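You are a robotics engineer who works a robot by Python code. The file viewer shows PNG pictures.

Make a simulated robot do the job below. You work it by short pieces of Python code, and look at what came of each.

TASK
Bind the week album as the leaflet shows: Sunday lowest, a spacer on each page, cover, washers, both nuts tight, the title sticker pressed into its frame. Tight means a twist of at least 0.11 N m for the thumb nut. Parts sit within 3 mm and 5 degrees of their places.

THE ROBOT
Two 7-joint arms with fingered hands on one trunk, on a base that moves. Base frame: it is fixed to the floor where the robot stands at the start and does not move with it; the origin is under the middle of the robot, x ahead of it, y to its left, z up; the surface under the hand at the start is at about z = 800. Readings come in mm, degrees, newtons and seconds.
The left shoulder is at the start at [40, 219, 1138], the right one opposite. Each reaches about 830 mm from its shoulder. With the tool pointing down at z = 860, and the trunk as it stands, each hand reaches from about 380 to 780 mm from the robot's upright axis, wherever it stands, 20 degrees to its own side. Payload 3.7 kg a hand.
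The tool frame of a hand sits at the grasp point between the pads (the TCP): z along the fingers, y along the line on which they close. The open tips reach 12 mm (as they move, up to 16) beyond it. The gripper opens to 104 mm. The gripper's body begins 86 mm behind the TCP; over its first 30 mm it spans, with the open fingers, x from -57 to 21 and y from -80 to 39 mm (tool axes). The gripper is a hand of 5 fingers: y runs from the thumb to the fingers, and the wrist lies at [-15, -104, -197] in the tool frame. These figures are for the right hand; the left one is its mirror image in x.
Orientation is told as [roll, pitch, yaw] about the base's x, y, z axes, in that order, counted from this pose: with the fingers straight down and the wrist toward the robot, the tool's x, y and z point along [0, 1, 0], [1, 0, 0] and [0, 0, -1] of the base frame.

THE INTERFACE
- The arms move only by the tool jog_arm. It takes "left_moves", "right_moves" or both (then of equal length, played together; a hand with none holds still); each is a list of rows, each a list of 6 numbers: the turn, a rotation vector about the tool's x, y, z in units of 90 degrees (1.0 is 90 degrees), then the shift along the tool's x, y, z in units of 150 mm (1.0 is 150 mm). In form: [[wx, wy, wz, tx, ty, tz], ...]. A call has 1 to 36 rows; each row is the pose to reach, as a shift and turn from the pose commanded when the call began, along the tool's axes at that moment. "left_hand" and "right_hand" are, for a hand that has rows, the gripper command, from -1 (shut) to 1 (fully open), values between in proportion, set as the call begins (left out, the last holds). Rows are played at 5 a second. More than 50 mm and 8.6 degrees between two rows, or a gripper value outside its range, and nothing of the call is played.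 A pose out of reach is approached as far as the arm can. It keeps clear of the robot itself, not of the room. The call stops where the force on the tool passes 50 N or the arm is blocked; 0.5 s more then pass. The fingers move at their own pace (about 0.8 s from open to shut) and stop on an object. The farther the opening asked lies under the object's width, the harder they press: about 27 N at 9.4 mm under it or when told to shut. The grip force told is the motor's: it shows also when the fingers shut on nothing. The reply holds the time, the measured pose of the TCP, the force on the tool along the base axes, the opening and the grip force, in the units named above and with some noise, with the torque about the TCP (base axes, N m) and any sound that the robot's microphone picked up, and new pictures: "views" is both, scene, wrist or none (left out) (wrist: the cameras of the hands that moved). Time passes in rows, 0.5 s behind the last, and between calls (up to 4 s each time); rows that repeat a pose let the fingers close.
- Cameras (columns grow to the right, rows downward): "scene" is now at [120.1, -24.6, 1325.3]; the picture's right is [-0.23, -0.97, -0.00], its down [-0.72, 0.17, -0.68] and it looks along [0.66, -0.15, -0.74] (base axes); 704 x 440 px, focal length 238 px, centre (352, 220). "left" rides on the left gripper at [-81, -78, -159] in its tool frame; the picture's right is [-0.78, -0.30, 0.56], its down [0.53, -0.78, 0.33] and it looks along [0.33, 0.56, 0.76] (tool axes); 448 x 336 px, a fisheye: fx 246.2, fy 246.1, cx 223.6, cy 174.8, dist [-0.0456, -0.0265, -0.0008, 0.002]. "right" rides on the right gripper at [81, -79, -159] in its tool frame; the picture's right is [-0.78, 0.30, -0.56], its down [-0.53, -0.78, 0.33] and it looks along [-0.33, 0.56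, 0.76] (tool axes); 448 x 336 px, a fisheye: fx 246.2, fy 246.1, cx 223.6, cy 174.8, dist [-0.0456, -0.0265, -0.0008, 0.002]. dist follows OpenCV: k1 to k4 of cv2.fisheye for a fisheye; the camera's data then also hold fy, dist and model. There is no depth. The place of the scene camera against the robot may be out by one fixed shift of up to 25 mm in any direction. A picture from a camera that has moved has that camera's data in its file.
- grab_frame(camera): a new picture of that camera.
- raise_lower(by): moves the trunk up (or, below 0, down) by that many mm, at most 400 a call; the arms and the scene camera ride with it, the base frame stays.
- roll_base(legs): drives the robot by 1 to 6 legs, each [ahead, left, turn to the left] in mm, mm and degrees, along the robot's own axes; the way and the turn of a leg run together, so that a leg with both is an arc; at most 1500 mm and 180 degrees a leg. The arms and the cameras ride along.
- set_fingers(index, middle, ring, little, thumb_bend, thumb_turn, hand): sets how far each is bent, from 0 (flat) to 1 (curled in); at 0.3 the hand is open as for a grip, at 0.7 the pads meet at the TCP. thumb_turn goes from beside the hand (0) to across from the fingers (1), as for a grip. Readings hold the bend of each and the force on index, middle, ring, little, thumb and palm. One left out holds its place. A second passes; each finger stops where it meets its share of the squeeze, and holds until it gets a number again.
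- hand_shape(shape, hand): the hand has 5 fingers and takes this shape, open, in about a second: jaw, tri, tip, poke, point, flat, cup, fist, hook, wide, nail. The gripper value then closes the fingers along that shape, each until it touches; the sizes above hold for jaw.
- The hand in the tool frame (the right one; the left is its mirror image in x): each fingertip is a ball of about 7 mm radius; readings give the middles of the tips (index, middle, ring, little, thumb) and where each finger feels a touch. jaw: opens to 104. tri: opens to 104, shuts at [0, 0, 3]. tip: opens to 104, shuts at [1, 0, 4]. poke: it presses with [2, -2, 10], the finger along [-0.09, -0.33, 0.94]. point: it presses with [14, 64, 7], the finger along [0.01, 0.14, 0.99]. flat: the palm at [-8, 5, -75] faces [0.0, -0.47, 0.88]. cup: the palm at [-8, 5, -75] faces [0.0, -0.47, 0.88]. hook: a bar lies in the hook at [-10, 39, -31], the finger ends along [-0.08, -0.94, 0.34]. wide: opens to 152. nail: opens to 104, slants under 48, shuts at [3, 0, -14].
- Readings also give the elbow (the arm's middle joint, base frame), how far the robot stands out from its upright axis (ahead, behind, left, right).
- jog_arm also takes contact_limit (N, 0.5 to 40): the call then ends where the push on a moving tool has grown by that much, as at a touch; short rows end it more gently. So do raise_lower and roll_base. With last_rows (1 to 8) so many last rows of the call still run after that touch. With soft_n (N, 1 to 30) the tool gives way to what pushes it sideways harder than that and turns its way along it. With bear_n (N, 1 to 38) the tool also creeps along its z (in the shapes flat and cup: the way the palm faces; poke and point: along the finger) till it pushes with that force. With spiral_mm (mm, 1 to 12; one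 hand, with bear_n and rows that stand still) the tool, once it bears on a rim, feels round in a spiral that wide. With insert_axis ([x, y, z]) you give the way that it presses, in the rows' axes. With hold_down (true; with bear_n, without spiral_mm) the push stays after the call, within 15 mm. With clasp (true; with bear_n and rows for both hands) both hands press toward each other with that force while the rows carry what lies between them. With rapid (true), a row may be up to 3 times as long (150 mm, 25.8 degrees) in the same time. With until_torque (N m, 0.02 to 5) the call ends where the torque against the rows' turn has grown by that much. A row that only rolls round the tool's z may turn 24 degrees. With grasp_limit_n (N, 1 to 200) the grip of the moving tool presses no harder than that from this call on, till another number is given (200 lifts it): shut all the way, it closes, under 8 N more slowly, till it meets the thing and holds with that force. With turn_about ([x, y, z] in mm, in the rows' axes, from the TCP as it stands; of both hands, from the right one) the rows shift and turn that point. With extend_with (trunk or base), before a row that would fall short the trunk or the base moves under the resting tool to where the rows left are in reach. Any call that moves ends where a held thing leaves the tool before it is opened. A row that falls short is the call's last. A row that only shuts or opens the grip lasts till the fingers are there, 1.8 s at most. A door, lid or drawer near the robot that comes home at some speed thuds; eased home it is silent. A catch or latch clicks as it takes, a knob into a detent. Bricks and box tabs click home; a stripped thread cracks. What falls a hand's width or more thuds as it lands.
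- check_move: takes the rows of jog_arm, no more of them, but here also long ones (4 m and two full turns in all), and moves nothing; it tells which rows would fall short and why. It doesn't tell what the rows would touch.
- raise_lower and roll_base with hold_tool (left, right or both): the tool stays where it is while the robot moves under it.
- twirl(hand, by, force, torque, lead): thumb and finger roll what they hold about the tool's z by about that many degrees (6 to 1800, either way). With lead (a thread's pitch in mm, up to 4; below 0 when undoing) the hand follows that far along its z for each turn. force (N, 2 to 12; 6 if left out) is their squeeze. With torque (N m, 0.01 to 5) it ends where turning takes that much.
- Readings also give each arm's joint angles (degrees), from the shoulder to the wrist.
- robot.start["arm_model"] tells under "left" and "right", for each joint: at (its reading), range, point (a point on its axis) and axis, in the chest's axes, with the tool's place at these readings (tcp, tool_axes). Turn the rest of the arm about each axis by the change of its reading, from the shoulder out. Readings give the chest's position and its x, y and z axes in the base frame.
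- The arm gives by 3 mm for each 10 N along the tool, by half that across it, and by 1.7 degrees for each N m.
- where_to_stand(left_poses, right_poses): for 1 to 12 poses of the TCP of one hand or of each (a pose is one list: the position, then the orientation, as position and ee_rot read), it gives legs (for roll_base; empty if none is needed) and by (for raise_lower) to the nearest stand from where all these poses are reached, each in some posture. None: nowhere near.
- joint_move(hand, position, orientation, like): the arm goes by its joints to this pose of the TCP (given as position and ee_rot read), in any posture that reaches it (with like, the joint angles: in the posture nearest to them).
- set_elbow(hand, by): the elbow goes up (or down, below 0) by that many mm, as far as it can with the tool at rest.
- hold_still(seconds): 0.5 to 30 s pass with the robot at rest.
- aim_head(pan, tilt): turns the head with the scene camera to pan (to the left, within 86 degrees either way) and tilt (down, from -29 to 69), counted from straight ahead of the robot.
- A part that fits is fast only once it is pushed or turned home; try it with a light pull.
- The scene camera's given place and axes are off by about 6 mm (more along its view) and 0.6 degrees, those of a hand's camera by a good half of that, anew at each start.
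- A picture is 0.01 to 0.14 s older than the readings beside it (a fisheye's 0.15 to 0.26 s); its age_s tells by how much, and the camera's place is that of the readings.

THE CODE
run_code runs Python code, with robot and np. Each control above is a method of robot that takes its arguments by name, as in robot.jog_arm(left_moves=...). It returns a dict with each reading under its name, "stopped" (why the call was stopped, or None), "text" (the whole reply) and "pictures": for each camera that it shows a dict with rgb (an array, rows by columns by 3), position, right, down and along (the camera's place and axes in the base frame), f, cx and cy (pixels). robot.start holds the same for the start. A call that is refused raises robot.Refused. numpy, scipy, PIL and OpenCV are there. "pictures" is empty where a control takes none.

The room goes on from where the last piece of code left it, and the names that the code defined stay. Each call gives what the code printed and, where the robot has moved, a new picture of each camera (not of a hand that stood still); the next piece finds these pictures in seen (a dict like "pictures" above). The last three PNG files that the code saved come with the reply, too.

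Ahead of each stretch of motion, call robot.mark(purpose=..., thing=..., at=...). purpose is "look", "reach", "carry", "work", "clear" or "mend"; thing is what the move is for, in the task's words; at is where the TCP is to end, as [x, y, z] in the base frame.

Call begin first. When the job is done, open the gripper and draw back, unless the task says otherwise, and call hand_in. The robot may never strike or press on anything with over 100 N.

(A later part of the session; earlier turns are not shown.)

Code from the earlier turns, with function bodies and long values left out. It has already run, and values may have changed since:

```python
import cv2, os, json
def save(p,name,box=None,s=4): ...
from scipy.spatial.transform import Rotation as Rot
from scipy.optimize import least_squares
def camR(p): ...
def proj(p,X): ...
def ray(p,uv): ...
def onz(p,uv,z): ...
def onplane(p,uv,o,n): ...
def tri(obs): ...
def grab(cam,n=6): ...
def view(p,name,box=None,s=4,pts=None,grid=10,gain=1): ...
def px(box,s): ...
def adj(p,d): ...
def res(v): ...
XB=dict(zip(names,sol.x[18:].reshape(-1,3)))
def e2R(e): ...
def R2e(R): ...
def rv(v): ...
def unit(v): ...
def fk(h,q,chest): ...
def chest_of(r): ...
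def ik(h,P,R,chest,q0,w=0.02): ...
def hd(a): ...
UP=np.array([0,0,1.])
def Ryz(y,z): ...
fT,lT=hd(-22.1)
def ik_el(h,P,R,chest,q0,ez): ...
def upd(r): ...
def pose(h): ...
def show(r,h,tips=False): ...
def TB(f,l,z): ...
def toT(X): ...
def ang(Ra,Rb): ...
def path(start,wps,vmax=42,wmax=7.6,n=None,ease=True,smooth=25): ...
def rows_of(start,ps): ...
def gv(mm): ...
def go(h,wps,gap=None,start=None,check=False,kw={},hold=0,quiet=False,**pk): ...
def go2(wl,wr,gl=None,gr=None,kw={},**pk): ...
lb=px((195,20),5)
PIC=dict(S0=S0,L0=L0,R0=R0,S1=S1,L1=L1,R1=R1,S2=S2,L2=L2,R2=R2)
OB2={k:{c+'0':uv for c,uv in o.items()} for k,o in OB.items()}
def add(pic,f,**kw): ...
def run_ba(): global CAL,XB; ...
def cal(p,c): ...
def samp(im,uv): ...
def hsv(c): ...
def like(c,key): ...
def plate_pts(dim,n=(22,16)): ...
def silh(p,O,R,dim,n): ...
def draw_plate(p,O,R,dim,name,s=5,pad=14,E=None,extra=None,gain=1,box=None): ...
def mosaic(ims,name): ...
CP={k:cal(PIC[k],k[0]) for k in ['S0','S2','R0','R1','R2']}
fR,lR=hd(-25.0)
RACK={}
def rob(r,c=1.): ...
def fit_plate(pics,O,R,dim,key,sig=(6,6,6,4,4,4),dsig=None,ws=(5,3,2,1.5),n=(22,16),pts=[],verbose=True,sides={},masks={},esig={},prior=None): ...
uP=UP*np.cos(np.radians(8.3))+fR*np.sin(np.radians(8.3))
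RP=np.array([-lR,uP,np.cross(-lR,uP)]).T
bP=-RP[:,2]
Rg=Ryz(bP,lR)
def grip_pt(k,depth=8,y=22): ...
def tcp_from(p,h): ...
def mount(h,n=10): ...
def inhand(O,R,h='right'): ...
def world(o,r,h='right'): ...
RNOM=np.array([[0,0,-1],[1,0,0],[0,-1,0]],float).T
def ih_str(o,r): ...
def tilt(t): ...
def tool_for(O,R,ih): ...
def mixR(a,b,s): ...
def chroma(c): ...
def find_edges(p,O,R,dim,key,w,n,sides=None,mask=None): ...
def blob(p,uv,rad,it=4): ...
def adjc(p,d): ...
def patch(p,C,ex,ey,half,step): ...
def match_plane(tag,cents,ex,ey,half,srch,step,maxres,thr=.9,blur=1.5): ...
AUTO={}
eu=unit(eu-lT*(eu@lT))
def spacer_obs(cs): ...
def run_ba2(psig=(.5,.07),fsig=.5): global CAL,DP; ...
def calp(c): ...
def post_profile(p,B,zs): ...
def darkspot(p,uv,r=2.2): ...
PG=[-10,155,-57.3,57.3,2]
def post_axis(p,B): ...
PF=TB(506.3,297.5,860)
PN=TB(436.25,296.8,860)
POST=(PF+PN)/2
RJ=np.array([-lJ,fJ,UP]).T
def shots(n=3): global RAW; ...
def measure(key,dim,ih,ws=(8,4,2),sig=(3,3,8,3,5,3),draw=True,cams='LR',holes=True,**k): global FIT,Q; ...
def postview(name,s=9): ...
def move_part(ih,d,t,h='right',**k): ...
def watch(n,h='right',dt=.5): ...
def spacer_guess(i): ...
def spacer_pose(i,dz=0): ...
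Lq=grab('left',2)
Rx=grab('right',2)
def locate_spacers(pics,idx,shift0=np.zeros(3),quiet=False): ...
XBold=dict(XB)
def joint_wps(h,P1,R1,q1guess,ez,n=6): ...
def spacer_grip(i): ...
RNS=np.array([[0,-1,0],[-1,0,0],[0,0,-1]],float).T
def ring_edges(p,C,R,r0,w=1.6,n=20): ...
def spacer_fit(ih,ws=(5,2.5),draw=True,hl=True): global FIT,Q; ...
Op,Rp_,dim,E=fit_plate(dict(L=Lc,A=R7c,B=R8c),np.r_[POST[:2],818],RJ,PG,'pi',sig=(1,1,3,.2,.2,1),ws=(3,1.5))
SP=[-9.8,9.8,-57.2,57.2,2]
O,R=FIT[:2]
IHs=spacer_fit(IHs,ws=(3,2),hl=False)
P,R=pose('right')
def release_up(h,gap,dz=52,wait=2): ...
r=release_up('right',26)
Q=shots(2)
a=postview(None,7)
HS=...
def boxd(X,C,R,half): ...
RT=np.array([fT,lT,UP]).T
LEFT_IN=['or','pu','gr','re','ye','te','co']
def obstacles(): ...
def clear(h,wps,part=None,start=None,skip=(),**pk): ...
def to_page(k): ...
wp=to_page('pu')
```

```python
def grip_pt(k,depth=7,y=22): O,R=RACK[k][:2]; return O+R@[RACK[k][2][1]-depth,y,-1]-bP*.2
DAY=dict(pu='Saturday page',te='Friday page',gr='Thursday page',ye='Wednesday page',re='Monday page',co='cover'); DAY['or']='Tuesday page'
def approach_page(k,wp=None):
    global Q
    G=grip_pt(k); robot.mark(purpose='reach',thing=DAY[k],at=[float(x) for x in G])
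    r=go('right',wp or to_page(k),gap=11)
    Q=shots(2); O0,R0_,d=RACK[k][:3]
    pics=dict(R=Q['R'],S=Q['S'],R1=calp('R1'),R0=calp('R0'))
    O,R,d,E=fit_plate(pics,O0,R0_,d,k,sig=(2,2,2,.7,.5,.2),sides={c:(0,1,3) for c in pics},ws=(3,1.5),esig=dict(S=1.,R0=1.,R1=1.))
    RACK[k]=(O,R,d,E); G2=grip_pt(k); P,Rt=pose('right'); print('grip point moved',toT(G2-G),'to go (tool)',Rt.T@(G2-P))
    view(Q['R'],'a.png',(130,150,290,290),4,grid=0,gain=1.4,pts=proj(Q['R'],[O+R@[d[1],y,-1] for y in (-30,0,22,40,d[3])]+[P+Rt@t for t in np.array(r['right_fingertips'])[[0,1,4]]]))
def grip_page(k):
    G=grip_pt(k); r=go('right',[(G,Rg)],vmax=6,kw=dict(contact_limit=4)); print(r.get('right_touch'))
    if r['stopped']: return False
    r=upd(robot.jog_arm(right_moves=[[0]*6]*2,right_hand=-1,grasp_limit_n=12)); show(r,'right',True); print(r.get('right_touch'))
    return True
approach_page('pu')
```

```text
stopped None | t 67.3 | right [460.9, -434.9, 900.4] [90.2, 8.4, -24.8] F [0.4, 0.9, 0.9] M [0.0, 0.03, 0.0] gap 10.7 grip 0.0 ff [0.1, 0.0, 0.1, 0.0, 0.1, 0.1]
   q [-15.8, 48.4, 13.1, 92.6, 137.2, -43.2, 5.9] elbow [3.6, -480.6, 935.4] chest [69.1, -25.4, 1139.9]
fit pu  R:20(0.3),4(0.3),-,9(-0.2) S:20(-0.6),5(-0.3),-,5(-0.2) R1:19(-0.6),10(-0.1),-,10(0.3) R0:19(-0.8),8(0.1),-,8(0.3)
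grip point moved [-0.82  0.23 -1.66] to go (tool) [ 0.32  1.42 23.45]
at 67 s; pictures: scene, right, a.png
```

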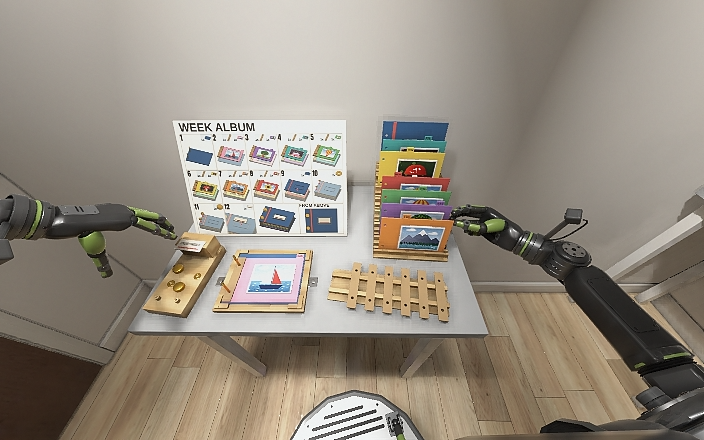

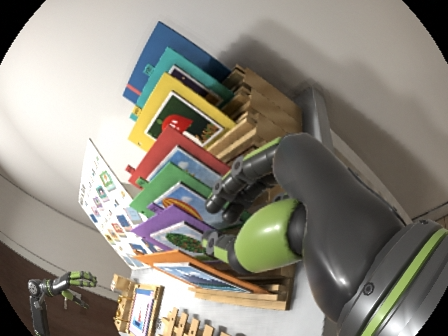

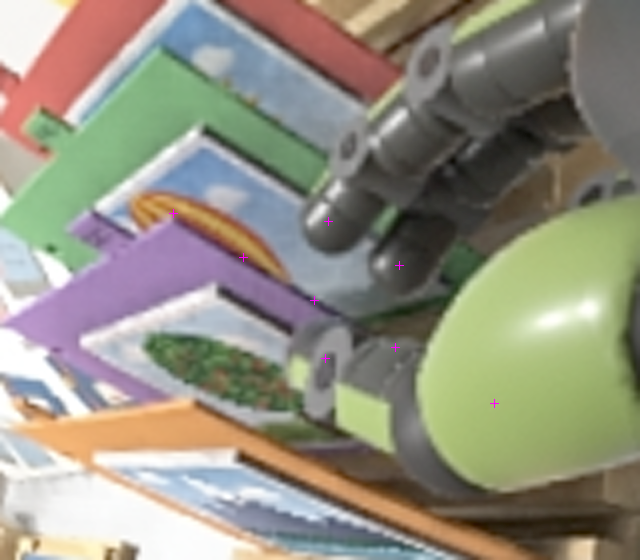

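```python
IHE=(np.array([-26.,-5.5,147.5]),rv([1.6,-1.5,.8])@RNOM)
def carry_page(k,ih=None,lift=128,dz=18,run=True):
    ih=ih or IHE; Pp,Rpl=tool_for(POST+UP*dz,tilt(6),ih); P,R=pose('right'); A=P+uP*lift; a=toT(A)
    wp=[(A,R),(TB(a[0]*.55+500*.45,-125,max(a[2]+8,1030)),mixR(R,Rpl,.55)),(TB(500,75,960),mixR(R,Rpl,.95)),(Pp+UP*14,Rpl),(Pp,Rpl)]
    if k in LEFT_IN: LEFT_IN.remove(k)
    clear('right',wp[1:],start=wp[0],part=(ih,RACK[k][2]),vmax=36)
    if not run: return wp
    robot.mark(purpose='carry',thing=DAY[k],at=[float(x) for x in Pp])
    ps=path((P,R),[(P+uP*14,R)],n=2,ease=False); ps[0]=(P+uP*4,R)
    ps+=path(ps[-1],wp,vmax=36)
    r=upd(robot.jog_arm(right_moves=rows_of((P,R),ps))); show(r,'right'); print(r['right_fingertips'])
    return r
if grip_page('pu'):
    r=carry_page('pu')
    IH=measure('pu',PG,IHE,ws=(12,6,3,2))
```

```text
stopped None | t 68.9 | right [473.4, -415.7, 902.7] [90.2, 8.4, -25.0] F [0.2, 0.1, -0.3] M [-0.01, 0.02, 0.03] gap 10.8 grip 0.0 ff [0.0, 0.4, 0.1, 0.0, 0.1, 0.1]
   q [-14.3, 48.1, 10.3, 95.2, 135.2, -39.4, 7.7] elbow [10.3, -481.6, 932.2] chest [69.0, -25.4, 1139.9]
[None, [-8.5, 30.5, 0.3], None, None, None]
stopped None | t 70.1 | right [473.6, -415.3, 903.0] [90.2, 8.4, -24.9] F [-0.2, 0.1, 1.1] M [0.02, 0.02, -0.02] gap 0.3 grip 12.3 ff [5.1, 5.4, 0.1, 0.0, 10.3, 0.1]
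   q [-14.3, 48.1, 10.3, 95.2, 135.2, -39.4, 7.7] elbow [10.3, -481.6, 932.2] chest [69.2, -25.2, 1139.9]
   tips [[7.9, 5.4, 4.5], [-10.3, 6.3, 2.7], [-24.6, -7.3, -60.2], [-35.6, -8.3, -64.8], [0.4, -6.0, 2.3]] bend [0.7, 0.7, 0.98, 0.99, 0.71, 1.0]
[[8.1, 1.0, 3.2], [-9.9, 0.2, 2.7], None, None, [-0.2, -1.1, 2.5]]
17 rows; clearance (mm,row,point): {'or': (21.7, 1, 31), 'posts': (15.5, 16, 37)}
stopped None | t 76.5 | right [516.7, -48.3, 891.3] [8.9, 82.0, -104.2] F [0.7, 0.2, -0.5] M [-0.02, -0.01, -0.05] gap 0.6 grip 11.9 ff [5.2, 5.9, 0.1, 0.0, 10.8, 0.0]
   q [24.5, 13.0, -28.5, 112.6, 51.3, -86.3, 151.1] elbow [210.5, -329.9, 864.1] chest [69.5, -23.3, 1139.5]
[[7.9, 5.4, 4.5], [-10.3, 6.3, 2.7], [-24.8, -4.2, -65.6], [-37.0, -6.3, -70.4], [-1.7, -6.3, 2.2]]
fit pu  R:18(1.3),2(0.2),11(-0.1),16(0.1) L:19(0.3),9(1.6),20(0.6),16(0.2) S:20(0.1),6(-1.5),21(-0.0),14(1.3)
in hand: origin [-27.3   0.9 150.9] rot [-0.57 -0.59 -0.06] edge mid [-25.7  -0.7  -4.1] hole res [array([ 0.04, -0.09]), array([ 0.28, -0.11])]
vs posts (x right,y far,z) F [-1.65  1.15  9.85] N [-2.74  1.23  8.37] rot [ 1.14 -8.49 -0.98]
at 77 s; pictures: scene, right, a.png
```

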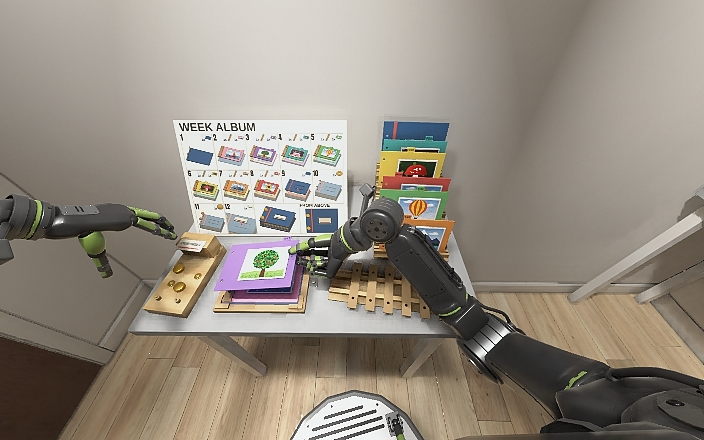

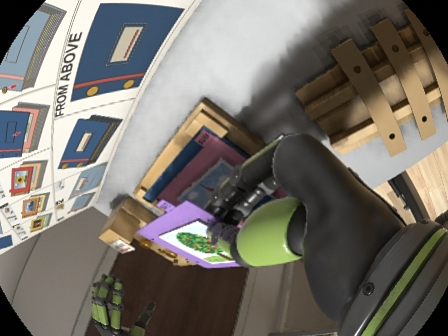

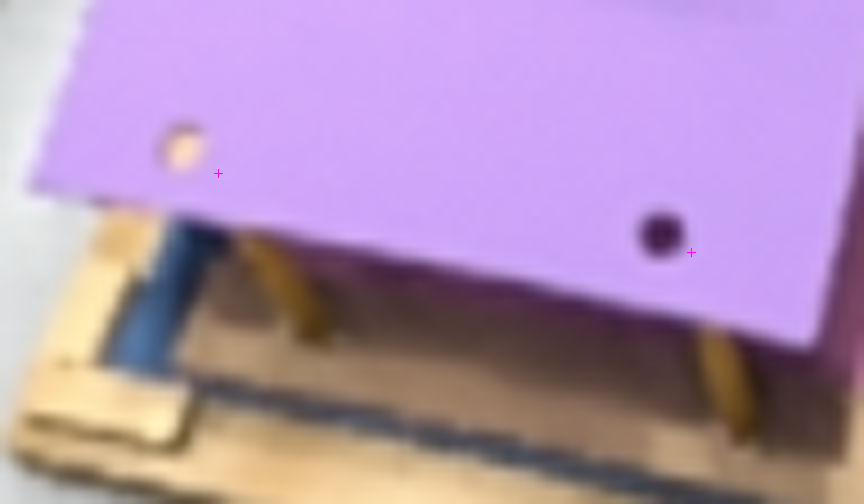

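```python
r=upd(robot.set_elbow(hand='right',by=65)); show(r,'right')
Q=shots(); PIC['R10']=RAW['R']; PIC['L10']=RAW['L']
for k in [k for k in AUTO if k.startswith('LF')]: del AUTO[k]
nl=np.cross(-lT,eu); LFs=np.array([XB[k] for k in XB if k.startswith('LF')]); c0=LFs.mean(0); u_,s_,vt=np.linalg.svd(LFs-c0); nl2=vt[2]*np.sign(vt[2]@nl)
onl=lambda X:X-nl2*((X-c0)@nl2); exL=unit(-lT-nl2*(-lT@nl2)); eyL=np.cross(nl2,exL)
cents=[onl(XB['leaf_BR']+lT*a+eu*b) for a in range(30,400,30) for b in range(26,280,30)]
for k in [k for k in XB if k.startswith('LF')]: del XB[k]
match_plane('LF',cents,exL,eyL,19,6,1.,5.,thr=.88,blur=2.0)
# small parts on the tray and the jig's screw tabs
for k in ['nutF','nutN','washR','washL','pegL','pegR']: print(k,toT(XB[k]).round(1),end=' ')
tabL=onz(calp('L2'),[lb(588,697)],803)[0]; tabR=onz(cal(PIC['R7'],'R'),[px((60,100),4)(598,322)],803)[0]; print(toT(tabL),toT(tabR))
match_plane('TA',[tabL,tabR],fT,lT,11,4,.5,2.6,thr=.75,blur=1.2)
match_plane('WA',[XB['washR'],XB['washL'],XB['pegL'],XB['pegR']],fT,lT,10,4,.5,2.6,thr=.75,blur=1.2)
match_plane('JC',[TB(f,l,819) for f,l in [(546,312),(408,311),(409,138),(547,139)]],fT,lT,13,4,.5,2.6,thr=.85,blur=1.2)
for k in list(AUTO):
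    if k.startswith('sp'): XB[k]=XB[k]
XBnow={k:XB[k].copy() for k in XB if k.startswith('sp')}
XB.update({k:XBold[k] for k in XBnow})
run_ba2(psig=(.8,.08))
XBold.update({k:XB[k] for k in XBnow}); XB.update(XBnow)
print(toT(XB['postF_top']),toT(XB['postN_top']))
for k in AUTO:
    if k[:2] in('TA','WA','JC'): print(k,toT(XB[k]).round(1),list(AUTO[k]))
```

```text
stopped None | t 77.7 | right [516.9, -48.4, 891.5] [9.0, 82.1, -104.3] F [-0.1, 0.5, -1.1] M [-0.02, 0.01, 0.03] gap 0.5 grip 12.0 ff [5.3, 5.9, 0.1, 0.0, 10.8, 0.1]
   q [39.6, 30.1, -51.0, 112.6, 62.3, -66.4, 164.5] elbow [245.6, -421.4, 933.9] chest [69.6, -23.6, 1139.5]
LF 95 {'S0': 82, 'L0': 89, 'R0': 56, 'S1': 81, 'L1': 66, 'R1': 37, 'S2': 88, 'L2': 68, 'R2': 0, 'R5': 29, 'L5': 67, 'S5': 86, 'R3': 0, 'R6': 15, 'R7': 56, 'R8': 53, 'R9': 6, 'L9': 50, 'R10': 21, 'L10': 68}
nutF [487.1 433.2 830.3] nutN [440.3 407.9 830.4] washR [471.1 383.3 824.2] washL [451.8 435.5 823.9] pegL [415.4 443.6 826. ] pegR [410.2 397.2 826.8] [469.39 336.8  803.  ] [472.   115.51 803.  ]
TA 1 {'S0': 0, 'L0': 0, 'R0': 0, 'S1': 0, 'L1': 0, 'R1': 0, 'S2': 0, 'L2': 1, 'R2': 0, 'R5': 0, 'L5': 1, 'S5': 0, 'R3': 0, 'R6': 0, 'R7': 0, 'R8': 0, 'R9': 0, 'L9': 1, 'R10': 0, 'L10': 1}
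WA 4 {'S0': 0, 'L0': 1, 'R0': 0, 'S1': 0, 'L1': 0, 'R1': 0, 'S2': 0, 'L2': 4, 'R2': 0, 'R5': 0, 'L5': 4, 'S5': 0, 'R3': 0, 'R6': 0, 'R7': 0, 'R8': 0, 'R9': 2, 'L9': 4, 'R10': 0, 'L10': 4}
JC 2 {'S0': 0, 'L0': 2, 'R0': 0, 'S1': 0, 'L1': 1, 'R1': 0, 'S2': 0, 'L2': 1, 'R2': 0, 'R5': 1, 'L5': 1, 'S5': 0, 'R3': 0, 'R6': 1, 'R7': 0, 'R8': 0, 'R9': 0, 'L9': 0, 'R10': 1, 'L10': 1}
rms 0.4753041794715281
S [-2.79  1.42  2.4  -0.1  -0.28  0.22  0.16] sd [0.78 0.87 1.54 0.07 0.07 0.06 0.22]
L [ 0.75  1.31 -7.04  0.2  -0.15  0.03  0.04] sd [0.58 0.66 0.78 0.06 0.07 0.06 0.11]
R [ 2.62 -0.7   3.16  0.25 -0.24 -0.25 -0.04] sd [0.37 0.35 0.63 0.05 0.04 0.06 0.06]
S0 149 [ 0.16 -0.11  0.31  0.02 -0.   -0.  ] 0.3
L0 112 [ 0.08  0.4  -1.06 -0.08  0.01 -0.04] 0.11
R0 104 [-0.08  0.15 -1.02  0.06  0.05  0.04] 0.22
S1 132 [-0.12  0.14 -0.19  0.01  0.01 -0.  ] 0.19
L1 75 [ 1.37  0.15  0.66 -0.06 -0.02 -0.  ] 0.13
R1 56 [ 0.11  0.46 -0.35  0.03 -0.04 -0.08] 0.09
S2 149 [-0.04  0.07 -0.14 -0.01 -0.    0.01] 0.08
L2 92 [-0.22  0.4   0.81 -0.02 -0.01  0.02] 0.13
R2 0 [ 0.03 -0.67  0.08  0.02  0.   -0.  ] 
R5 40 [-0.68  0.8   1.11  0.01  0.04  0.04] 0.08
L5 75 [-0.65 -0.35  0.19  0.09  0.03  0.03] 0.17
S5 120 [-0.01 -0.1   0.03 -0.02 -0.02  0.01] 0.35
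R3 0 [0. 0. 0. 0. 0. 0.] 
R6 16 [ 1.02  0.3  -1.71 -0.09 -0.1  -0.01] 0.1
R7 56 [-0.04  0.16  0.51 -0.04 -0.04 -0.01] 0.12
R8 53 [ 0.6  -0.2   0.35  0.04  0.09 -0.01] 0.1
R9 8 [-0.3   0.18  0.58 -0.02 -0.07 -0.07] 1.49
L9 55 [-0.29 -0.06  0.02 -0.01 -0.05  0.06] 0.15
R10 22 [-0.39 -1.25  0.77  0.02  0.06  0.09] 0.09
L10 74 [-0.22 -0.4  -1.34  0.11  0.03 -0.06] 0.07
[505.64 297.66 860.5 ] [435.74 297.87 861.65]
TA0 [483.7 324.1 769.9] ['L2', 'L5', 'L9', 'L10']
WA0 [470.8 382.3 825.5] ['L0', 'L2', 'L5', 'R9', 'L9', 'L10']
WA1 [462.1 435.2 798. ] ['L2', 'L5', 'L9', 'L10']
WA2 [440.6 447.6 726.6] ['L2', 'L5', 'L9', 'L10']
WA3 [409.2 396.8 830.3] ['L2', 'L5', 'R9', 'L9', 'L10']
JC0 [547.6 309.9 819.2] ['L0', 'L2', 'L5', 'L10']
JC3 [546.4 140.3 818.6] ['L0', 'L1', 'R5', 'R6', 'R10']
at 78 s; pictures: scene
```

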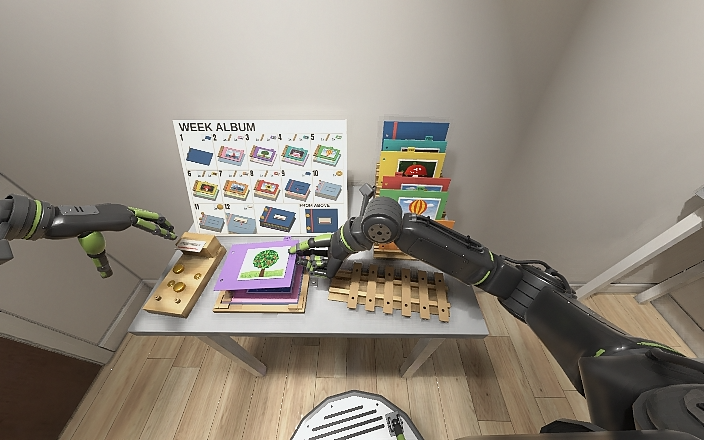

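```python
for k,z in [('TA0',803),('WA1',824.5),('WA2',827.5),('WA3',827.5),('WA0',824.5)]: XB[k]=onz(calp('L2'),[AUTO[k]['L2']],z)[0]
REFS={k:calp(k) for k in ['L2','L5','R5','R6','R7','R8','R10','S2','R9']}
FEAT={k:(XB[k],)+((exL,eyL,19,5,1.,2.) if k.startswith('LF') else (fT,lT,11,4,.5,1.2)) for k in AUTO if k[:2] in('LF','TA','WA','JC')}
for i,(f,l) in enumerate([(408,311),(409,138)]): FEAT[f'JN{i}']=(TB(f,l,819.5),fT,lT,13,4,.5,1.2)
FEAT['TB']=(tabR,fT,lT,11,4,.5,1.2); FEAT['TC']=(onz(calp('L2'),[lb(828,945)],823.5)[0],fT,lT,11,4,.5,1.2); FEAT['TD']=(onz(calp('L2'),[lb(620,1285)],823.5)[0],fT,lT,11,4,.5,1.2)
TPL={}
def register(p,c,verbose=False,sig=(.9,.08)):
    obs=[]
    for k,(C,ex,ey,half,srch,step,blur) in FEAT.items():
        im,res_=patch(p,C,ex,ey,half+srch,step)
        if im is None or res_>5: continue
        d=unit(C-p['position']); cand=[r for r in REFS if r[0]==c and (k not in AUTO or r in AUTO[k] or not k.startswith('LF')) and unit(C-REFS[r]['position'])@d>np.cos(np.radians(25 if k.startswith('LF') else 9))]
        if not cand: continue
        ref=max(cand,key=lambda r:unit(C-REFS[r]['position'])@d); m=int(round(srch/step))
        if (k,ref) not in TPL:
            T=patch(REFS[ref],C,ex,ey,half+srch,step)[0]; TPL[k,ref]=None if T is None else cv2.GaussianBlur(T,(0,0),blur/step)[m:-m,m:-m]
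        T=TPL[k,ref]
        if T is None: continue
        cc=cv2.matchTemplate(cv2.GaussianBlur(im,(0,0),blur/step),T,cv2.TM_CCOEFF_NORMED); j,i=np.unravel_index(cc.argmax(),cc.shape)
        if cc[j,i]<.9 or not(0<i<2*m and 0<j<2*m): continue
        gr=np.array([cc[j,i+1]-cc[j,i-1],cc[j+1,i]-cc[j-1,i]])/2; xy=(cc[j+1,i+1]+cc[j-1,i-1]-cc[j+1,i-1]-cc[j-1,i+1])/4
        Hs=np.array([[cc[j,i+1]+cc[j,i-1]-2*cc[j,i],xy],[xy,cc[j+1,i]+cc[j-1,i]-2*cc[j,i]]]); dd=-np.linalg.solve(Hs,gr)
        if np.abs(dd).max()>1: continue
        obs.append((k,C,proj(p,C+ex*(i+dd[0]-m)*step+ey*(j+dd[1]-m)*step)[0]))
    if len(obs)<2: 
        if verbose: print('reg',c,'none')
        return p
    X=np.array([o[1] for o in obs]); U=np.array([o[2] for o in obs])
    f=lambda v:np.r_[rob(((proj(adjc(p,v),X)-U)/.2).ravel(),1.5),v/np.repeat(sig,3)]
    v=least_squares(f,np.zeros(6),method='lm').x
    if verbose: print('reg',c,len(obs),[o[0] for o in obs if not o[0].startswith('LF')],v,np.median(np.abs(proj(adjc(p,v),X)-U)).round(2))
    return adjc(p,v)
def shots(n=3,verbose=False):
    global RAW
    RAW=dict(R=grab('right',n),L=grab('left',n),S=grab('scene',2))
    return {k:register(cal(p,k),k,verbose) for k,p in RAW.items()}
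def post_off(p,B,zs):
    im=p['rgb'].astype(np.float32); out=[]
    for z in zs:
        X=np.r_[B[:2],z]; u=proj(p,X)[0]; t=unit(proj(p,X+UP)[0]-u); nn=np.array([t[1],-t[0]]); side=unit(np.cross(UP,X-p['position'])); k=(proj(p,X+side)[0]-u)@nn
        W=abs(k)*2.5+3; ts=np.arange(-W,W+.01,.25); c=samp(im,u+ts[:,None]*nn); b0,b1=c[:3].mean(0),c[-3:].mean(0)
        if np.linalg.norm(b0-b1)>25: continue
        a=(b0[2]+b1[2])/2-c[:,2]
        if a.max()<40: continue
        al=np.clip(a/a.max()*2-.5,0,1); out.append((al*ts).sum()/al.sum()/k)
    return (np.median(out) if out else np.nan),len(out),side
views=dict(L2=calp('L2'),Lq=register(cal(Lq,'L'),'L',True),R7=calp('R7'),R8=calp('R8'),R9=calp('R9'),R6=calp('R6'),Rx=register(cal(Rx,'R'),'R',True))
for nm,B in (('F',PF),('N',PN)):
    A=[];b=[]
    for k,p in views.items():
        o,n_,side=post_off(p,B,np.arange(819,850,1.5)); print(nm,k,toT(side)[:2],round(o,2),n_,end=' | ')
        if n_>=3: A.append(side[:2]); b.append(o)
    d=np.linalg.lstsq(np.array(A),np.array(b),rcond=None)[0]; print('\n ->',toT(np.r_[d,0]),np.array(A)@d-b)
O,R,dim,E=fit_plate({k:views[k] for k in ['Lq','R7','R8','R9','Rx']},Op,Rp_,PG,'pi',sig=(2,2,3,.2,.2,1),ws=(3,1.5)); print('lying page',RJ.T@(O-POST),np.degrees(Rot.from_matrix(RJ.T@R).as_rotvec()))
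IH=measure('pu',PG,IH,ws=(4,2),draw=False)
```

```text
reg L 76 ['TA0', 'WA0', 'WA1', 'WA2', 'WA3', 'JC0', 'TC', 'TD'] [-0.56 -0.21  0.3   0.09  0.01  0.01] 0.02
reg R 17 ['JC0'] [ 0.46 -0.95 -0.43  0.08  0.04  0.02] 0.05
F L2 [0.64 0.77] -0.12 21 | F Lq [0.64 0.77] -0.19 16 | F R7 [-0.92  0.38] -0.05 3 | F R8 [-0.96  0.27] -0.06 4 | F R9 [-0.72  0.69] nan 0 | F R6 [-0.98 -0.21] 0.29 2 | F Rx [-0.98 -0.2 ] 0.39 3 | 
 -> [-0.1 -0.2  0. ] [-0.1  -0.03  0.07  0.1  -0.25]
N L2 [0.83 0.55] -0.3 21 | N Lq [0.83 0.55] -0.19 21 | N R7 [-0.98  0.19] -0.24 9 | N R8 [-1.    0.05] -0.37 7 | N R9 [-1.    0.05] -0.27 13 | N R6 [-0.91 -0.42] 0.44 1 | N Rx [-0.92 -0.39] 0.25 2 | 
 -> [ 0.22 -0.74  0.  ] [ 0.07 -0.04 -0.11  0.12  0.01]
fit pi  Lq:18(0.3),16(0.5),22(-0.3),15(0.9) R7:3(-0.2),10(0.0),22(0.4),13(0.6) R8:-,12(0.5),22(0.3),9(0.6) R9:13(-0.1),-,6(0.4),9(0.5) Rx:20(0.5),7(0.6),8(-0.1),13(-0.1)
lying page [ -0.8   -0.25 -42.36] [-0.04 -0.28  0.07]
fit pu  R:19(0.5),1(1.0),11(-0.1),16(0.2) L:19(0.2),14(0.4),22(0.2),16(0.1) S:19(-0.1),10(-0.2),22(0.3),16(0.1)
in hand: origin [-27.3   1.  148.2] rot [-0.35 -0.64 -0.83] edge mid [-25.6   0.1  -6.8] hole res [array([0.28, 0.02]), array([-0.01, -0.03])]
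vs posts (x right,y far,z) F [ 0.95  1.78 10.97] N [-0.2   1.88  8.57] rot [ 1.9  -8.19 -1.08]
at 78 s; pictures: none, as the robot has not moved
```

```python
PF=TB(506.2,297.45,860);PN=TB(436.25,296.6,860);POST=(PF+PN)/2; fJ=unit(PF-PN); lJ=np.cross(UP,fJ); RJ=np.array([-lJ,fJ,UP]).T
def offs():
    O,R=FIT[:2]; return RJ.T@(O+R@[0,35,0]-PF),RJ.T@(O+R@[0,-35,0]-PN)
def thread_page(k,dim,ih,tl=6.5,tol=1.5):
    """align just over the tips; if good, go down 17 mm"""
    F,N=offs(); z=(F[2]+N[2])/2
    go('right',[tool_for(POST+UP*max(z-1.5,6.5),tilt(tl),ih),tool_for(POST+UP*5.5,tilt(tl),ih)],vmax=3,wmax=1.2,smooth=1)
    ih=measure(k,dim,ih,ws=(4,2),draw=False); a=postview(None,6); F,N=offs()
    if max(np.abs(F[:2]).max(),np.abs(N[:2]).max())<tol:
        go('right',[tool_for(POST+UP*4,tilt(tl),ih),tool_for(POST+UP*-10,tilt(tl),ih)],vmax=3,wmax=1.2,smooth=1)
        ih=measure(k,dim,ih,ws=(10,4,2),holes=False,draw=False)
    mosaic([a,postview(None,6)],'a.png'); return ih
IH=thread_page('pu',PG,IH)
```

```text
stopped None | t 78.9 | right [518.8, -48.6, 879.7] [-7.3, 83.8, -119.3] F [0.2, -0.1, -0.2] M [-0.02, -0.02, -0.03] gap 0.5 grip 12.6 ff [5.2, 5.9, 0.0, 0.0, 10.7, 0.0]
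   q [38.2, 30.1, -50.3, 109.8, 66.0, -64.2, 160.1] elbow [239.6, -416.2, 927.5] chest [69.6, -23.6, 1139.5]
fit pu  R:19(0.2),1(1.6),11(0.1),14(-0.1) L:19(0.1),14(0.1),22(0.2),16(0.1) S:20(0.6),12(-0.1),22(-0.2),16(0.6)
in hand: origin [-28.5  -2.1 147.5] rot [-0.17 -0.97 -0.91] edge mid [-25.9  -2.6  -7.4] hole res [array([ 0.07, -0.04]), array([ 0.12, -0.09])]
vs posts (x right,y far,z) F [-0.28 -1.1   6.4 ] N [ 0.24 -1.14  6.38] rot [ 0.04 -6.31  0.42]
stopped None | t 80.5 | right [518.1, -48.3, 864.1] [-7.5, 83.7, -120.1] F [-0.2, 0.4, 0.1] M [0.02, 0.0, -0.01] gap 0.0 grip 11.6 ff [4.9, 5.1, 0.1, 0.1, 10.0, 0.0]
   q [36.6, 30.0, -50.8, 108.6, 64.9, -62.5, 158.9] elbow [232.7, -415.2, 917.6] chest [69.6, -23.6, 1139.5]
fit pu  R:19(0.1),2(0.9),12(0.0),14(-0.0) L:20(0.1),14(0.2),22(0.2),16(0.1) S:21(0.3),13(0.0),22(0.1),14(0.3)
in hand: origin [-28.6  -7.7 146.8] rot [ 2.18 -1.63 -1.17] edge mid [-24.1  -1.8  -8. ] hole res []
vs posts (x right,y far,z) F [-0.46 -0.28 -3.69] N [ 0.13 -0.32 -3.93] rot [ 0.22 -4.06  0.48]
at 81 s; pictures: scene, right, a.png
```

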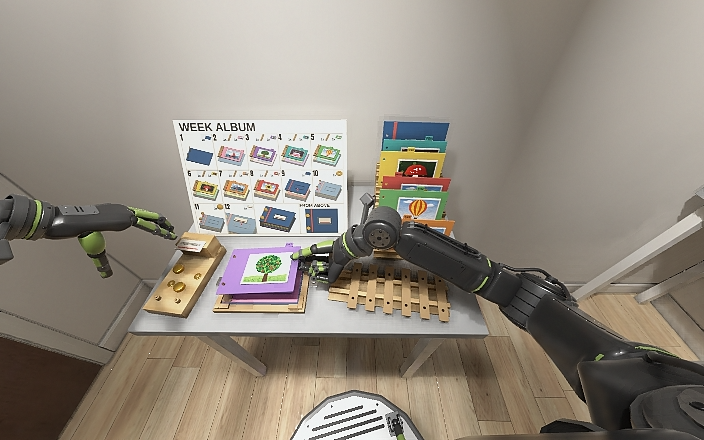

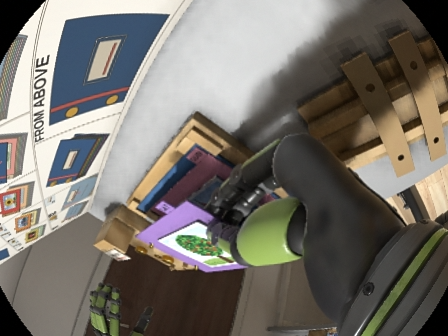

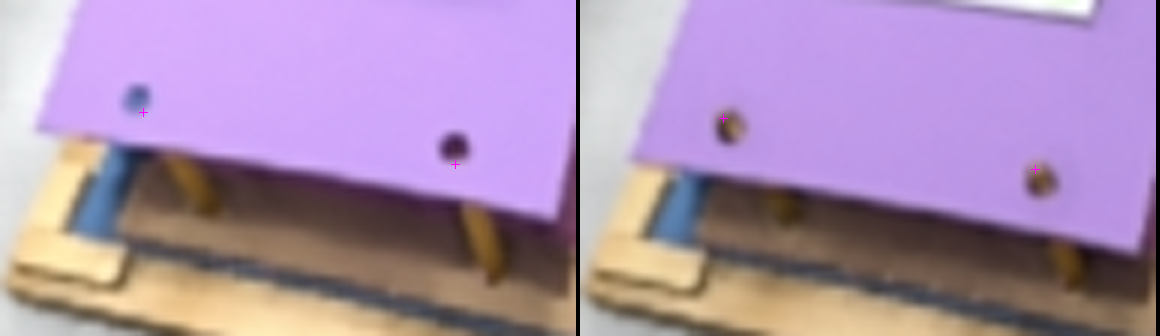

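```python
def lower_page(k,dim,ih,zh,ztcp=863):
    """holes to height zh (vs tips) with the TCP kept at ztcp"""
    ts=np.arange(2,16,.1); t=ts[np.argmin([abs(tool_for(POST+UP*zh,tilt(t),ih)[0][2]-ztcp) for t in ts])]
    r=go('right',[tool_for(POST+UP*zh,tilt(t),ih)],vmax=5,wmax=1.6,kw=dict(contact_limit=5)); print('tilt',t)
    return measure(k,dim,ih,ws=(10,4,2),holes=False,draw=False)
IH=lower_page('pu',PG,IH,-31); postview('a.png',6)
```

```text
stopped None | t 82.8 | right [518.1, -43.9, 861.6] [-3.1, 73.5, -116.1] F [-0.2, 0.7, -0.8] M [0.02, 0.0, 0.0] gap 0.0 grip 12.2 ff [5.0, 5.8, 0.0, 0.1, 10.6, 0.1]
   q [42.8, 26.7, -54.2, 108.5, 61.0, -73.8, 167.0] elbow [261.8, -402.7, 933.6] chest [69.8, -23.4, 1139.5]
tilt 14.300000000000011
fit pu  R:19(0.1),3(1.2),11(0.1),14(0.0) L:20(0.2),14(0.3),22(0.3),16(0.2) S:21(0.1),13(0.0),22(0.2),14(0.2)
in hand: origin [-27.1  -7.3 146.5] rot [ 2.3  -0.89 -1.99] edge mid [-24.6  -1.2  -8.4] hole res []
vs posts (x right,y far,z) F [ -0.04   0.29 -32.  ] N [ -0.46   0.25 -32.98] rot [  0.76 -14.18  -0.44]
at 83 s; pictures: scene, right, a.png
```

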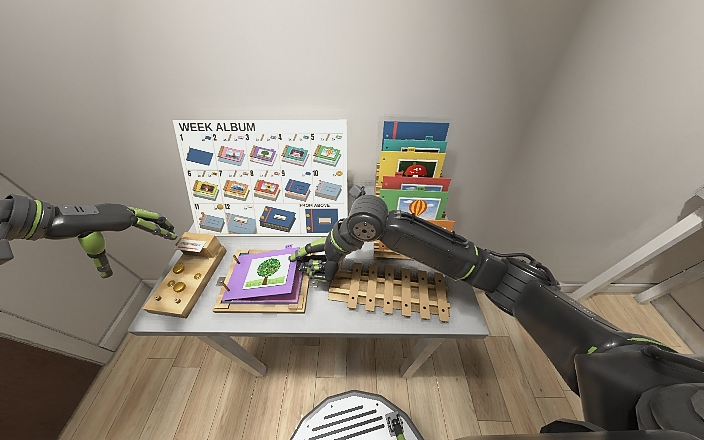

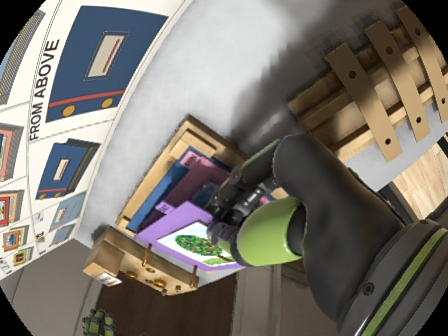

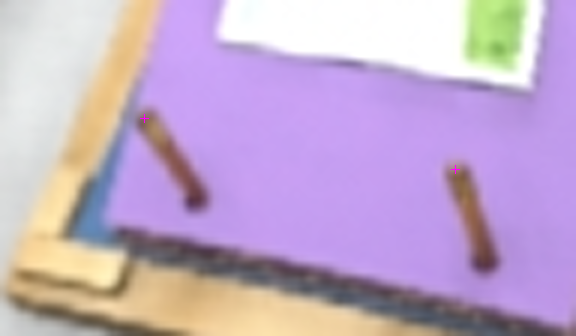

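```python
HS[5:7,1]=43; HS[5:7,3]=9
def release_page(k):
    P,R=pose('right'); A=P-R[:,2]*26
    robot.mark(purpose='clear',thing=DAY[k],at=[float(x) for x in A])
    return go('right',[(A,R)],gap=14,n=5,ease=False)
NTH=['first','second','third','fourth','fifth','sixth','seventh']
def approach_spacer(i):
    global Q
    G,Rsp=spacer_grip(i); P,R=pose('right'); J,q1=joint_wps('right',G+UP*40,Rsp,[50,50,-64,115,70,-56,-10],1010)
    g=toT(G); wp=[(P+UP*20-lT*5,R)]+[(TB(480+(g[0]-500)*j/5,122+(g[1]-122)*(j/4.4),895),J[j][1]) for j in range(1,5)]+[(G+UP*36,Rsp),(G+UP*16,Rsp)]
    clear('right',wp,wmax=8.2)
    robot.mark(purpose='reach',thing=NTH[i]+' spacer',at=[float(x) for x in G])
    r=go('right',wp,gap=25,wmax=8.2,smooth=12)
    Q=shots(2); Qr=cal(RAW['R'],'R'); locate_spacers(dict(R=Qr),range(i,min(7,i+3)))
    G,Rsp=spacer_grip(i); P,R=pose('right'); print('to go (tool)',R.T@(G-P))
    return view(Qr,None,(95,135,270,310),3,grid=0,gain=1.3,pts=proj(Qr,[XB[f'sp{j}{s}'] for j in range(i,7) for s in 'FN']))
r=release_page('pu')
a=approach_spacer(1)
mosaic([a,view(Q['L'],None,(250,20,400,175),3,grid=0)],'a.png')
```

```text
stopped None | t 84.2 | right [508.8, -66.4, 870.3] [-3.0, 73.5, -116.3] F [-0.7, -0.3, 0.1] M [-0.05, -0.01, 0.03] gap 14.8 grip 0.1 ff [0.1, 0.1, 0.1, 0.0, 0.0, 0.1]
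   q [41.9, 30.7, -52.1, 111.9, 63.4, -74.5, 166.3] elbow [252.5, -421.7, 939.1] chest [69.6, -23.7, 1139.5]
24 rows; clearance (mm,row,point): {'sprack': (8.4, 23, 0)}
stopped None | t 89.5 | right [468.9, -181.4, 838.1] [0.0, 0.1, 60.8] F [0.0, 0.4, -0.5] M [-0.03, -0.03, -0.01] gap 25.3 grip 0.1 ff [0.1, 0.0, 0.0, 0.0, 0.0, 0.0]
   q [52.7, 47.5, -63.8, 113.3, 73.6, -60.3, -11.9] elbow [228.8, -490.9, 1006.9] chest [70.3, -23.7, 1139.9]
rack moved [-0.01 -1.45 -0.31] [('R', 'sp1F', array([-0.1,  0.1])), ('R', 'sp1N', array([1.2, 0.2])), ('R', 'sp2F', array([-0.4, -0.2])), ('R', 'sp2N', array([1. , 0.1])), ('R', 'sp3F', array([-0.1, -0.4])), ('R', 'sp3N', array([1.2, 0. ]))] 6
to go (tool) [ 0.15  0.68 17.7 ]
at 89 s; pictures: scene, right, a.png
```

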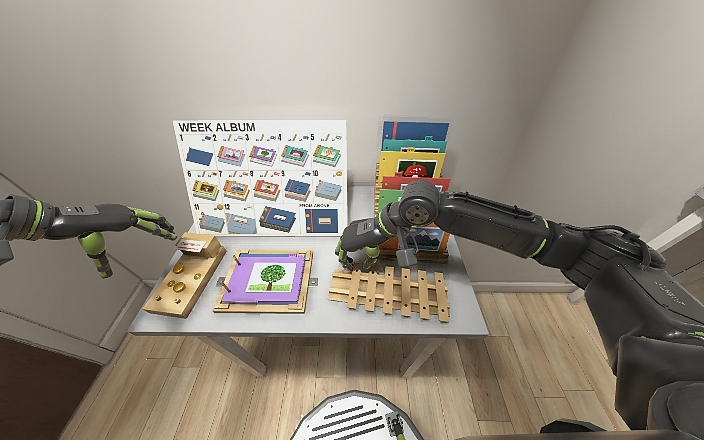

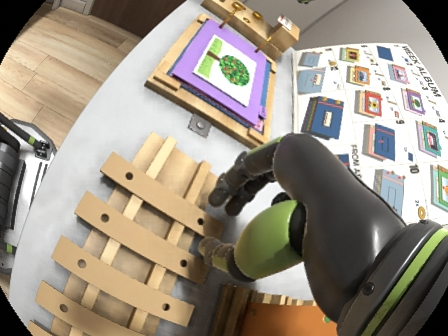

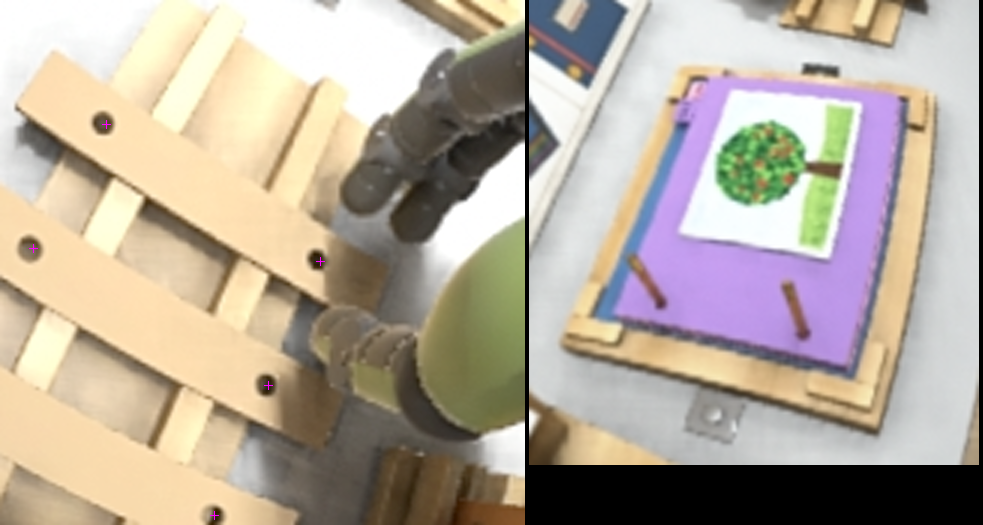

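```python
def spacer_height(p,i):
    obs=[]
    for j in range(i,min(7,i+3)):
        uv=[]
        for s in 'FN':
            X=XB[f'sp{j}{s}']; u=proj(p,X)[0]
            if not(8<u[0]<440 and 8<u[1]<328): break
            uv.append(blob(p,u,np.linalg.norm(proj(p,X+3*p['right'])[0]-u)+.5,8)[0])
        if len(uv)==2:
            zs=np.arange(810,826,.1); obs.append(zs[np.argmin([abs(np.linalg.norm(np.diff(onz(p,uv,z),axis=0))-70) for z in zs])])
    return obs
print(spacer_height(cal(RAW['R'],'R'),1),spacer_height(cal(PIC['R8'],'R'),0),spacer_height(cal(PIC['R7'],'R'),1))
IHSE=(np.array([42.,-2.3,3.]),rv([5,-1,-1])@RNS)
def fetch_spacer(i,zg=821.):
    G,Rsp=spacer_grip(i); G[2]=zg
    r=go('right',[(G,Rsp)],vmax=5,kw=dict(contact_limit=3))
    if r['stopped'] and pose('right')[0][2]>zg+1.5: return None
    r=upd(robot.jog_arm(right_moves=[[0]*6]*2,right_hand=-1,grasp_limit_n=8)); show(r,'right',True); print(r.get('right_touch'))
    if not 13<r['right_finger_gap']<22: return None
    ih=inhand(*spacer_guess(i)); ih=(np.r_[ih[0][0],IHSE[0][1:]],IHSE[1])
    P,R=pose('right'); Pt,Rt=tool_for(POST+UP*12,tilt(2),ih)
    robot.mark(purpose='carry',thing=NTH[i]+' spacer',at=[float(x) for x in Pt])
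    ps=[(P+UP*3,R),(P+UP*12,R)]
    ps+=path(ps[-1],[(P+UP*45+lJ*10,R),(P+UP*70+lJ*60,mixR(R,Rt,.3)),(Pt+UP*16-lJ*18,Rt),(Pt,Rt)],vmax=36,smooth=14)
    r=upd(robot.jog_arm(right_moves=rows_of((P,R),ps))); show(r,'right'); print(r['right_fingertips'])
    return spacer_fit(ih)
IHs=fetch_spacer(1)
```

```text
[np.float64(820.1000000000023), np.float64(820.0000000000023), np.float64(819.6000000000022)] [np.float64(820.7000000000024), np.float64(819.7000000000022), np.float64(819.1000000000021)] [np.float64(818.0000000000018), np.float64(816.6000000000015)]
stopped None | t 91.0 | right [469.5, -181.0, 819.1] [0.1, 0.2, 60.3] F [-0.3, -0.5, 0.0] M [0.02, -0.03, -0.01] gap 25.3 grip 0.0 ff [0.1, 0.0, 0.0, 0.1, 0.1, 0.1]
   q [50.9, 46.9, -64.6, 111.9, 71.8, -58.6, -12.3] elbow [228.4, -488.3, 1002.7] chest [70.2, -23.7, 1139.9]
stopped None | t 92.1 | right [469.5, -180.8, 819.2] [0.1, 0.2, 60.3] F [0.6, -1.1, 0.4] M [0.02, 0.01, 0.0] gap 17.6 grip 7.9 ff [3.5, 3.4, 0.0, 0.0, 7.1, 0.0]
   q [50.9, 46.9, -64.6, 111.9, 71.8, -58.6, -12.3] elbow [228.4, -488.3, 1002.7] chest [70.3, -23.7, 1139.9]
   tips [[7.9, 14.6, 3.8], [-8.3, 15.8, 3.8], [-25.7, -6.4, -59.4], [-36.9, -8.0, -65.4], [0.2, -15.5, 3.6]] bend [0.64, 0.64, 0.98, 0.98, 0.63, 1.0]
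[[8.5, 9.8, 3.7], [-9.2, 9.7, 4.4], None, None, [-0.6, -10.2, 2.9]]
stopped None | t 95.2 | right [587.2, 84.8, 876.2] [0.9, -2.7, 67.3] F [1.3, -0.1, -0.3] M [0.02, 0.0, -0.01] gap 16.9 grip 8.1 ff [3.6, 3.7, 0.0, 0.1, 7.4, 0.0]
   q [69.4, -2.3, -71.0, 66.5, 72.7, -59.9, -13.9] elbow [375.4, -258.3, 1034.5] chest [72.0, -23.7, 1139.1]
[[8.6, 15.9, 3.9], [-8.3, 15.8, 3.8], [-24.7, -4.8, -66.0], [-37.5, -5.8, -70.6], [0.4, -16.1, 3.4]]
fit sp  R:-,22(1.6),6(0.1),22(0.0) L:-,21(0.2),6(-0.0),22(0.1)
in hand [42.28 -2.26 -0.34] [-4.51  0.23 -0.79] ring 55 0.7829584894138241
vs posts (x right,y far,z) F [-0.34 -1.34 16.45] N [-0.89 -1.37 17.75] rot [-1.03  7.23 -0.51]
at 95 s; pictures: scene, right, a.png
```

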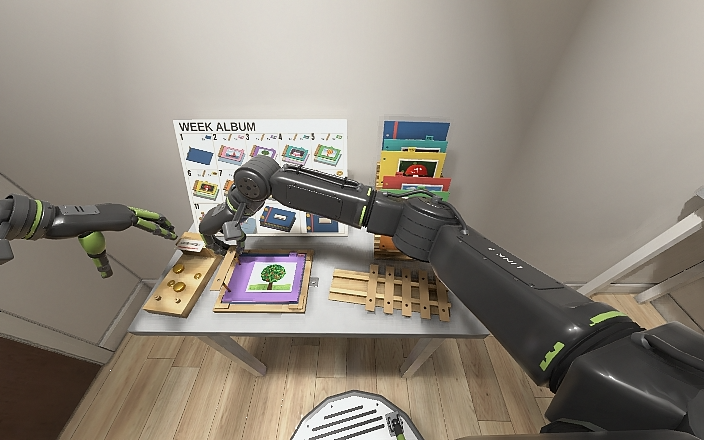

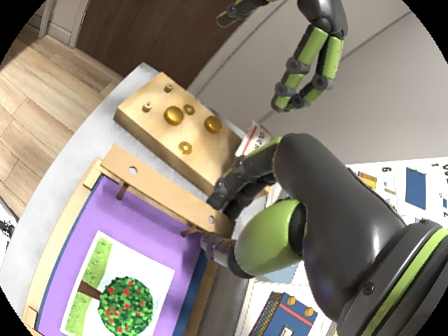

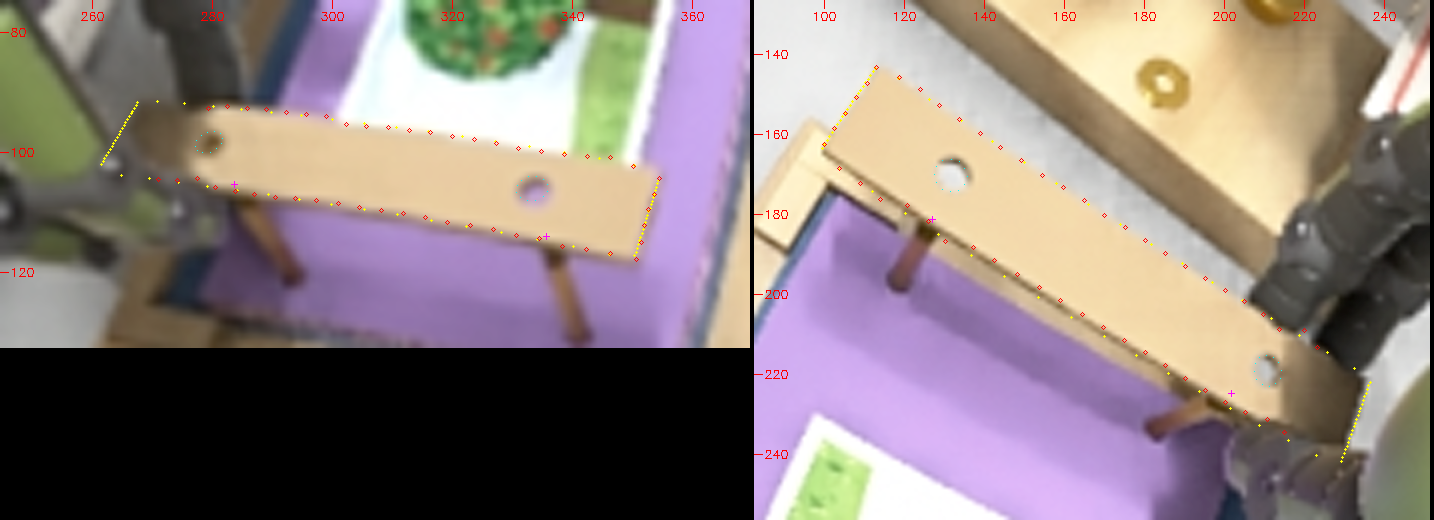

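```python
IHSE=(np.array([42.,-2.3,2.]),rv([0,-.5,-1])@RNS)
def thread_spacer(ih,tol=1.3):
    F,N=offs(); z=(F[2]+N[2])/2; t=-np.degrees(Rot.from_matrix(RJ.T@FIT[1]).as_rotvec())[1]; t=t*.7
    go('right',[tool_for(POST+UP*max(z-4,8),tilt(t),ih),tool_for(POST+UP*6,tilt(t),ih)],vmax=3.5,wmax=2,smooth=1)
    ih=spacer_fit(ih,ws=(3,2),draw=False); F,N=offs()
    a=view(Q['R'],None,(95,140,245,250),4,grid=0,pts=proj(Q['R'],[PF,PN])); b=[]
    if max(np.abs(F[:2]).max(),np.abs(N[:2]).max())<tol:
        t=-np.degrees(Rot.from_matrix(RJ.T@FIT[1]).as_rotvec())[1]
        go('right',[tool_for(POST+UP*4,tilt(t),ih),tool_for(POST+UP*-12,tilt(t),ih)],vmax=4,wmax=2,smooth=1,kw=dict(contact_limit=4))
        ih=spacer_fit(ih,ws=(4,2),hl=False,draw=False); b=[view(Q['R'],None,(95,140,245,250),4,grid=0,pts=proj(Q['R'],[PF,PN]))]
    mosaic([a]+b,'a.png'); return ih
IHs=thread_spacer(IHs)
```

```text
stopped None | t 96.7 | right [589.1, 84.8, 865.2] [-0.3, -1.0, 68.1] F [-0.4, -0.5, 0.4] M [0.01, -0.02, 0.01] gap 16.9 grip 8.6 ff [3.7, 3.7, 0.0, 0.0, 7.2, 0.0]
   q [74.9, -2.1, -81.2, 64.8, 80.1, -54.4, -13.2] elbow [383.7, -260.4, 1059.7] chest [72.0, -23.5, 1139.3]
fit sp  R:1(1.2),21(0.2),6(0.1),22(0.1) L:2(-0.7),21(0.7),6(0.1),24(0.6)
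in hand [43.14 -2.88  0.02] [ 4.   -0.1  -0.06] ring 57 0.7650851542653253
vs posts (x right,y far,z) F [ 0.11 -0.42  5.15] N [-0.43 -0.46  4.66] rot [ 0.39 -3.   -0.45]
stopped stopped in row 5 (right hand): the force on the tool changed by as much as was asked; the commanded pose now lies on the row's line, as far along as the tool got | t 98.3 | right [588.9, 84.0, 854.6] [0.1, -0.9, 68.6] F [-0.8, 0.3, -1.0] M [0.06, 0.01, 0.02] gap 13.9 grip 7.7 ff [2.3, 2.3, 0.0, 0.0, 5.3, 0.1]
   q [75.5, -2.5, -84.3, 62.8, 83.7, -51.8, -15.3] elbow [384.2, -257.3, 1062.8] chest [72.3, -22.0, 1139.0]
fit sp  R:-,21(-0.0),6(-0.0),21(-0.0) L:1(0.3),21(-0.1),6(0.0),23(-0.1)
in hand [43.05 -0.5  -3.99] [19.84 -1.25  0.68] ring 0 
vs posts (x right,y far,z) F [-0.98 -0.2  -0.58] N [-1.56 -0.23 -2.1 ] rot [  1.15 -18.94  -0.67]
at 98 s; pictures: scene, right, a.png
```

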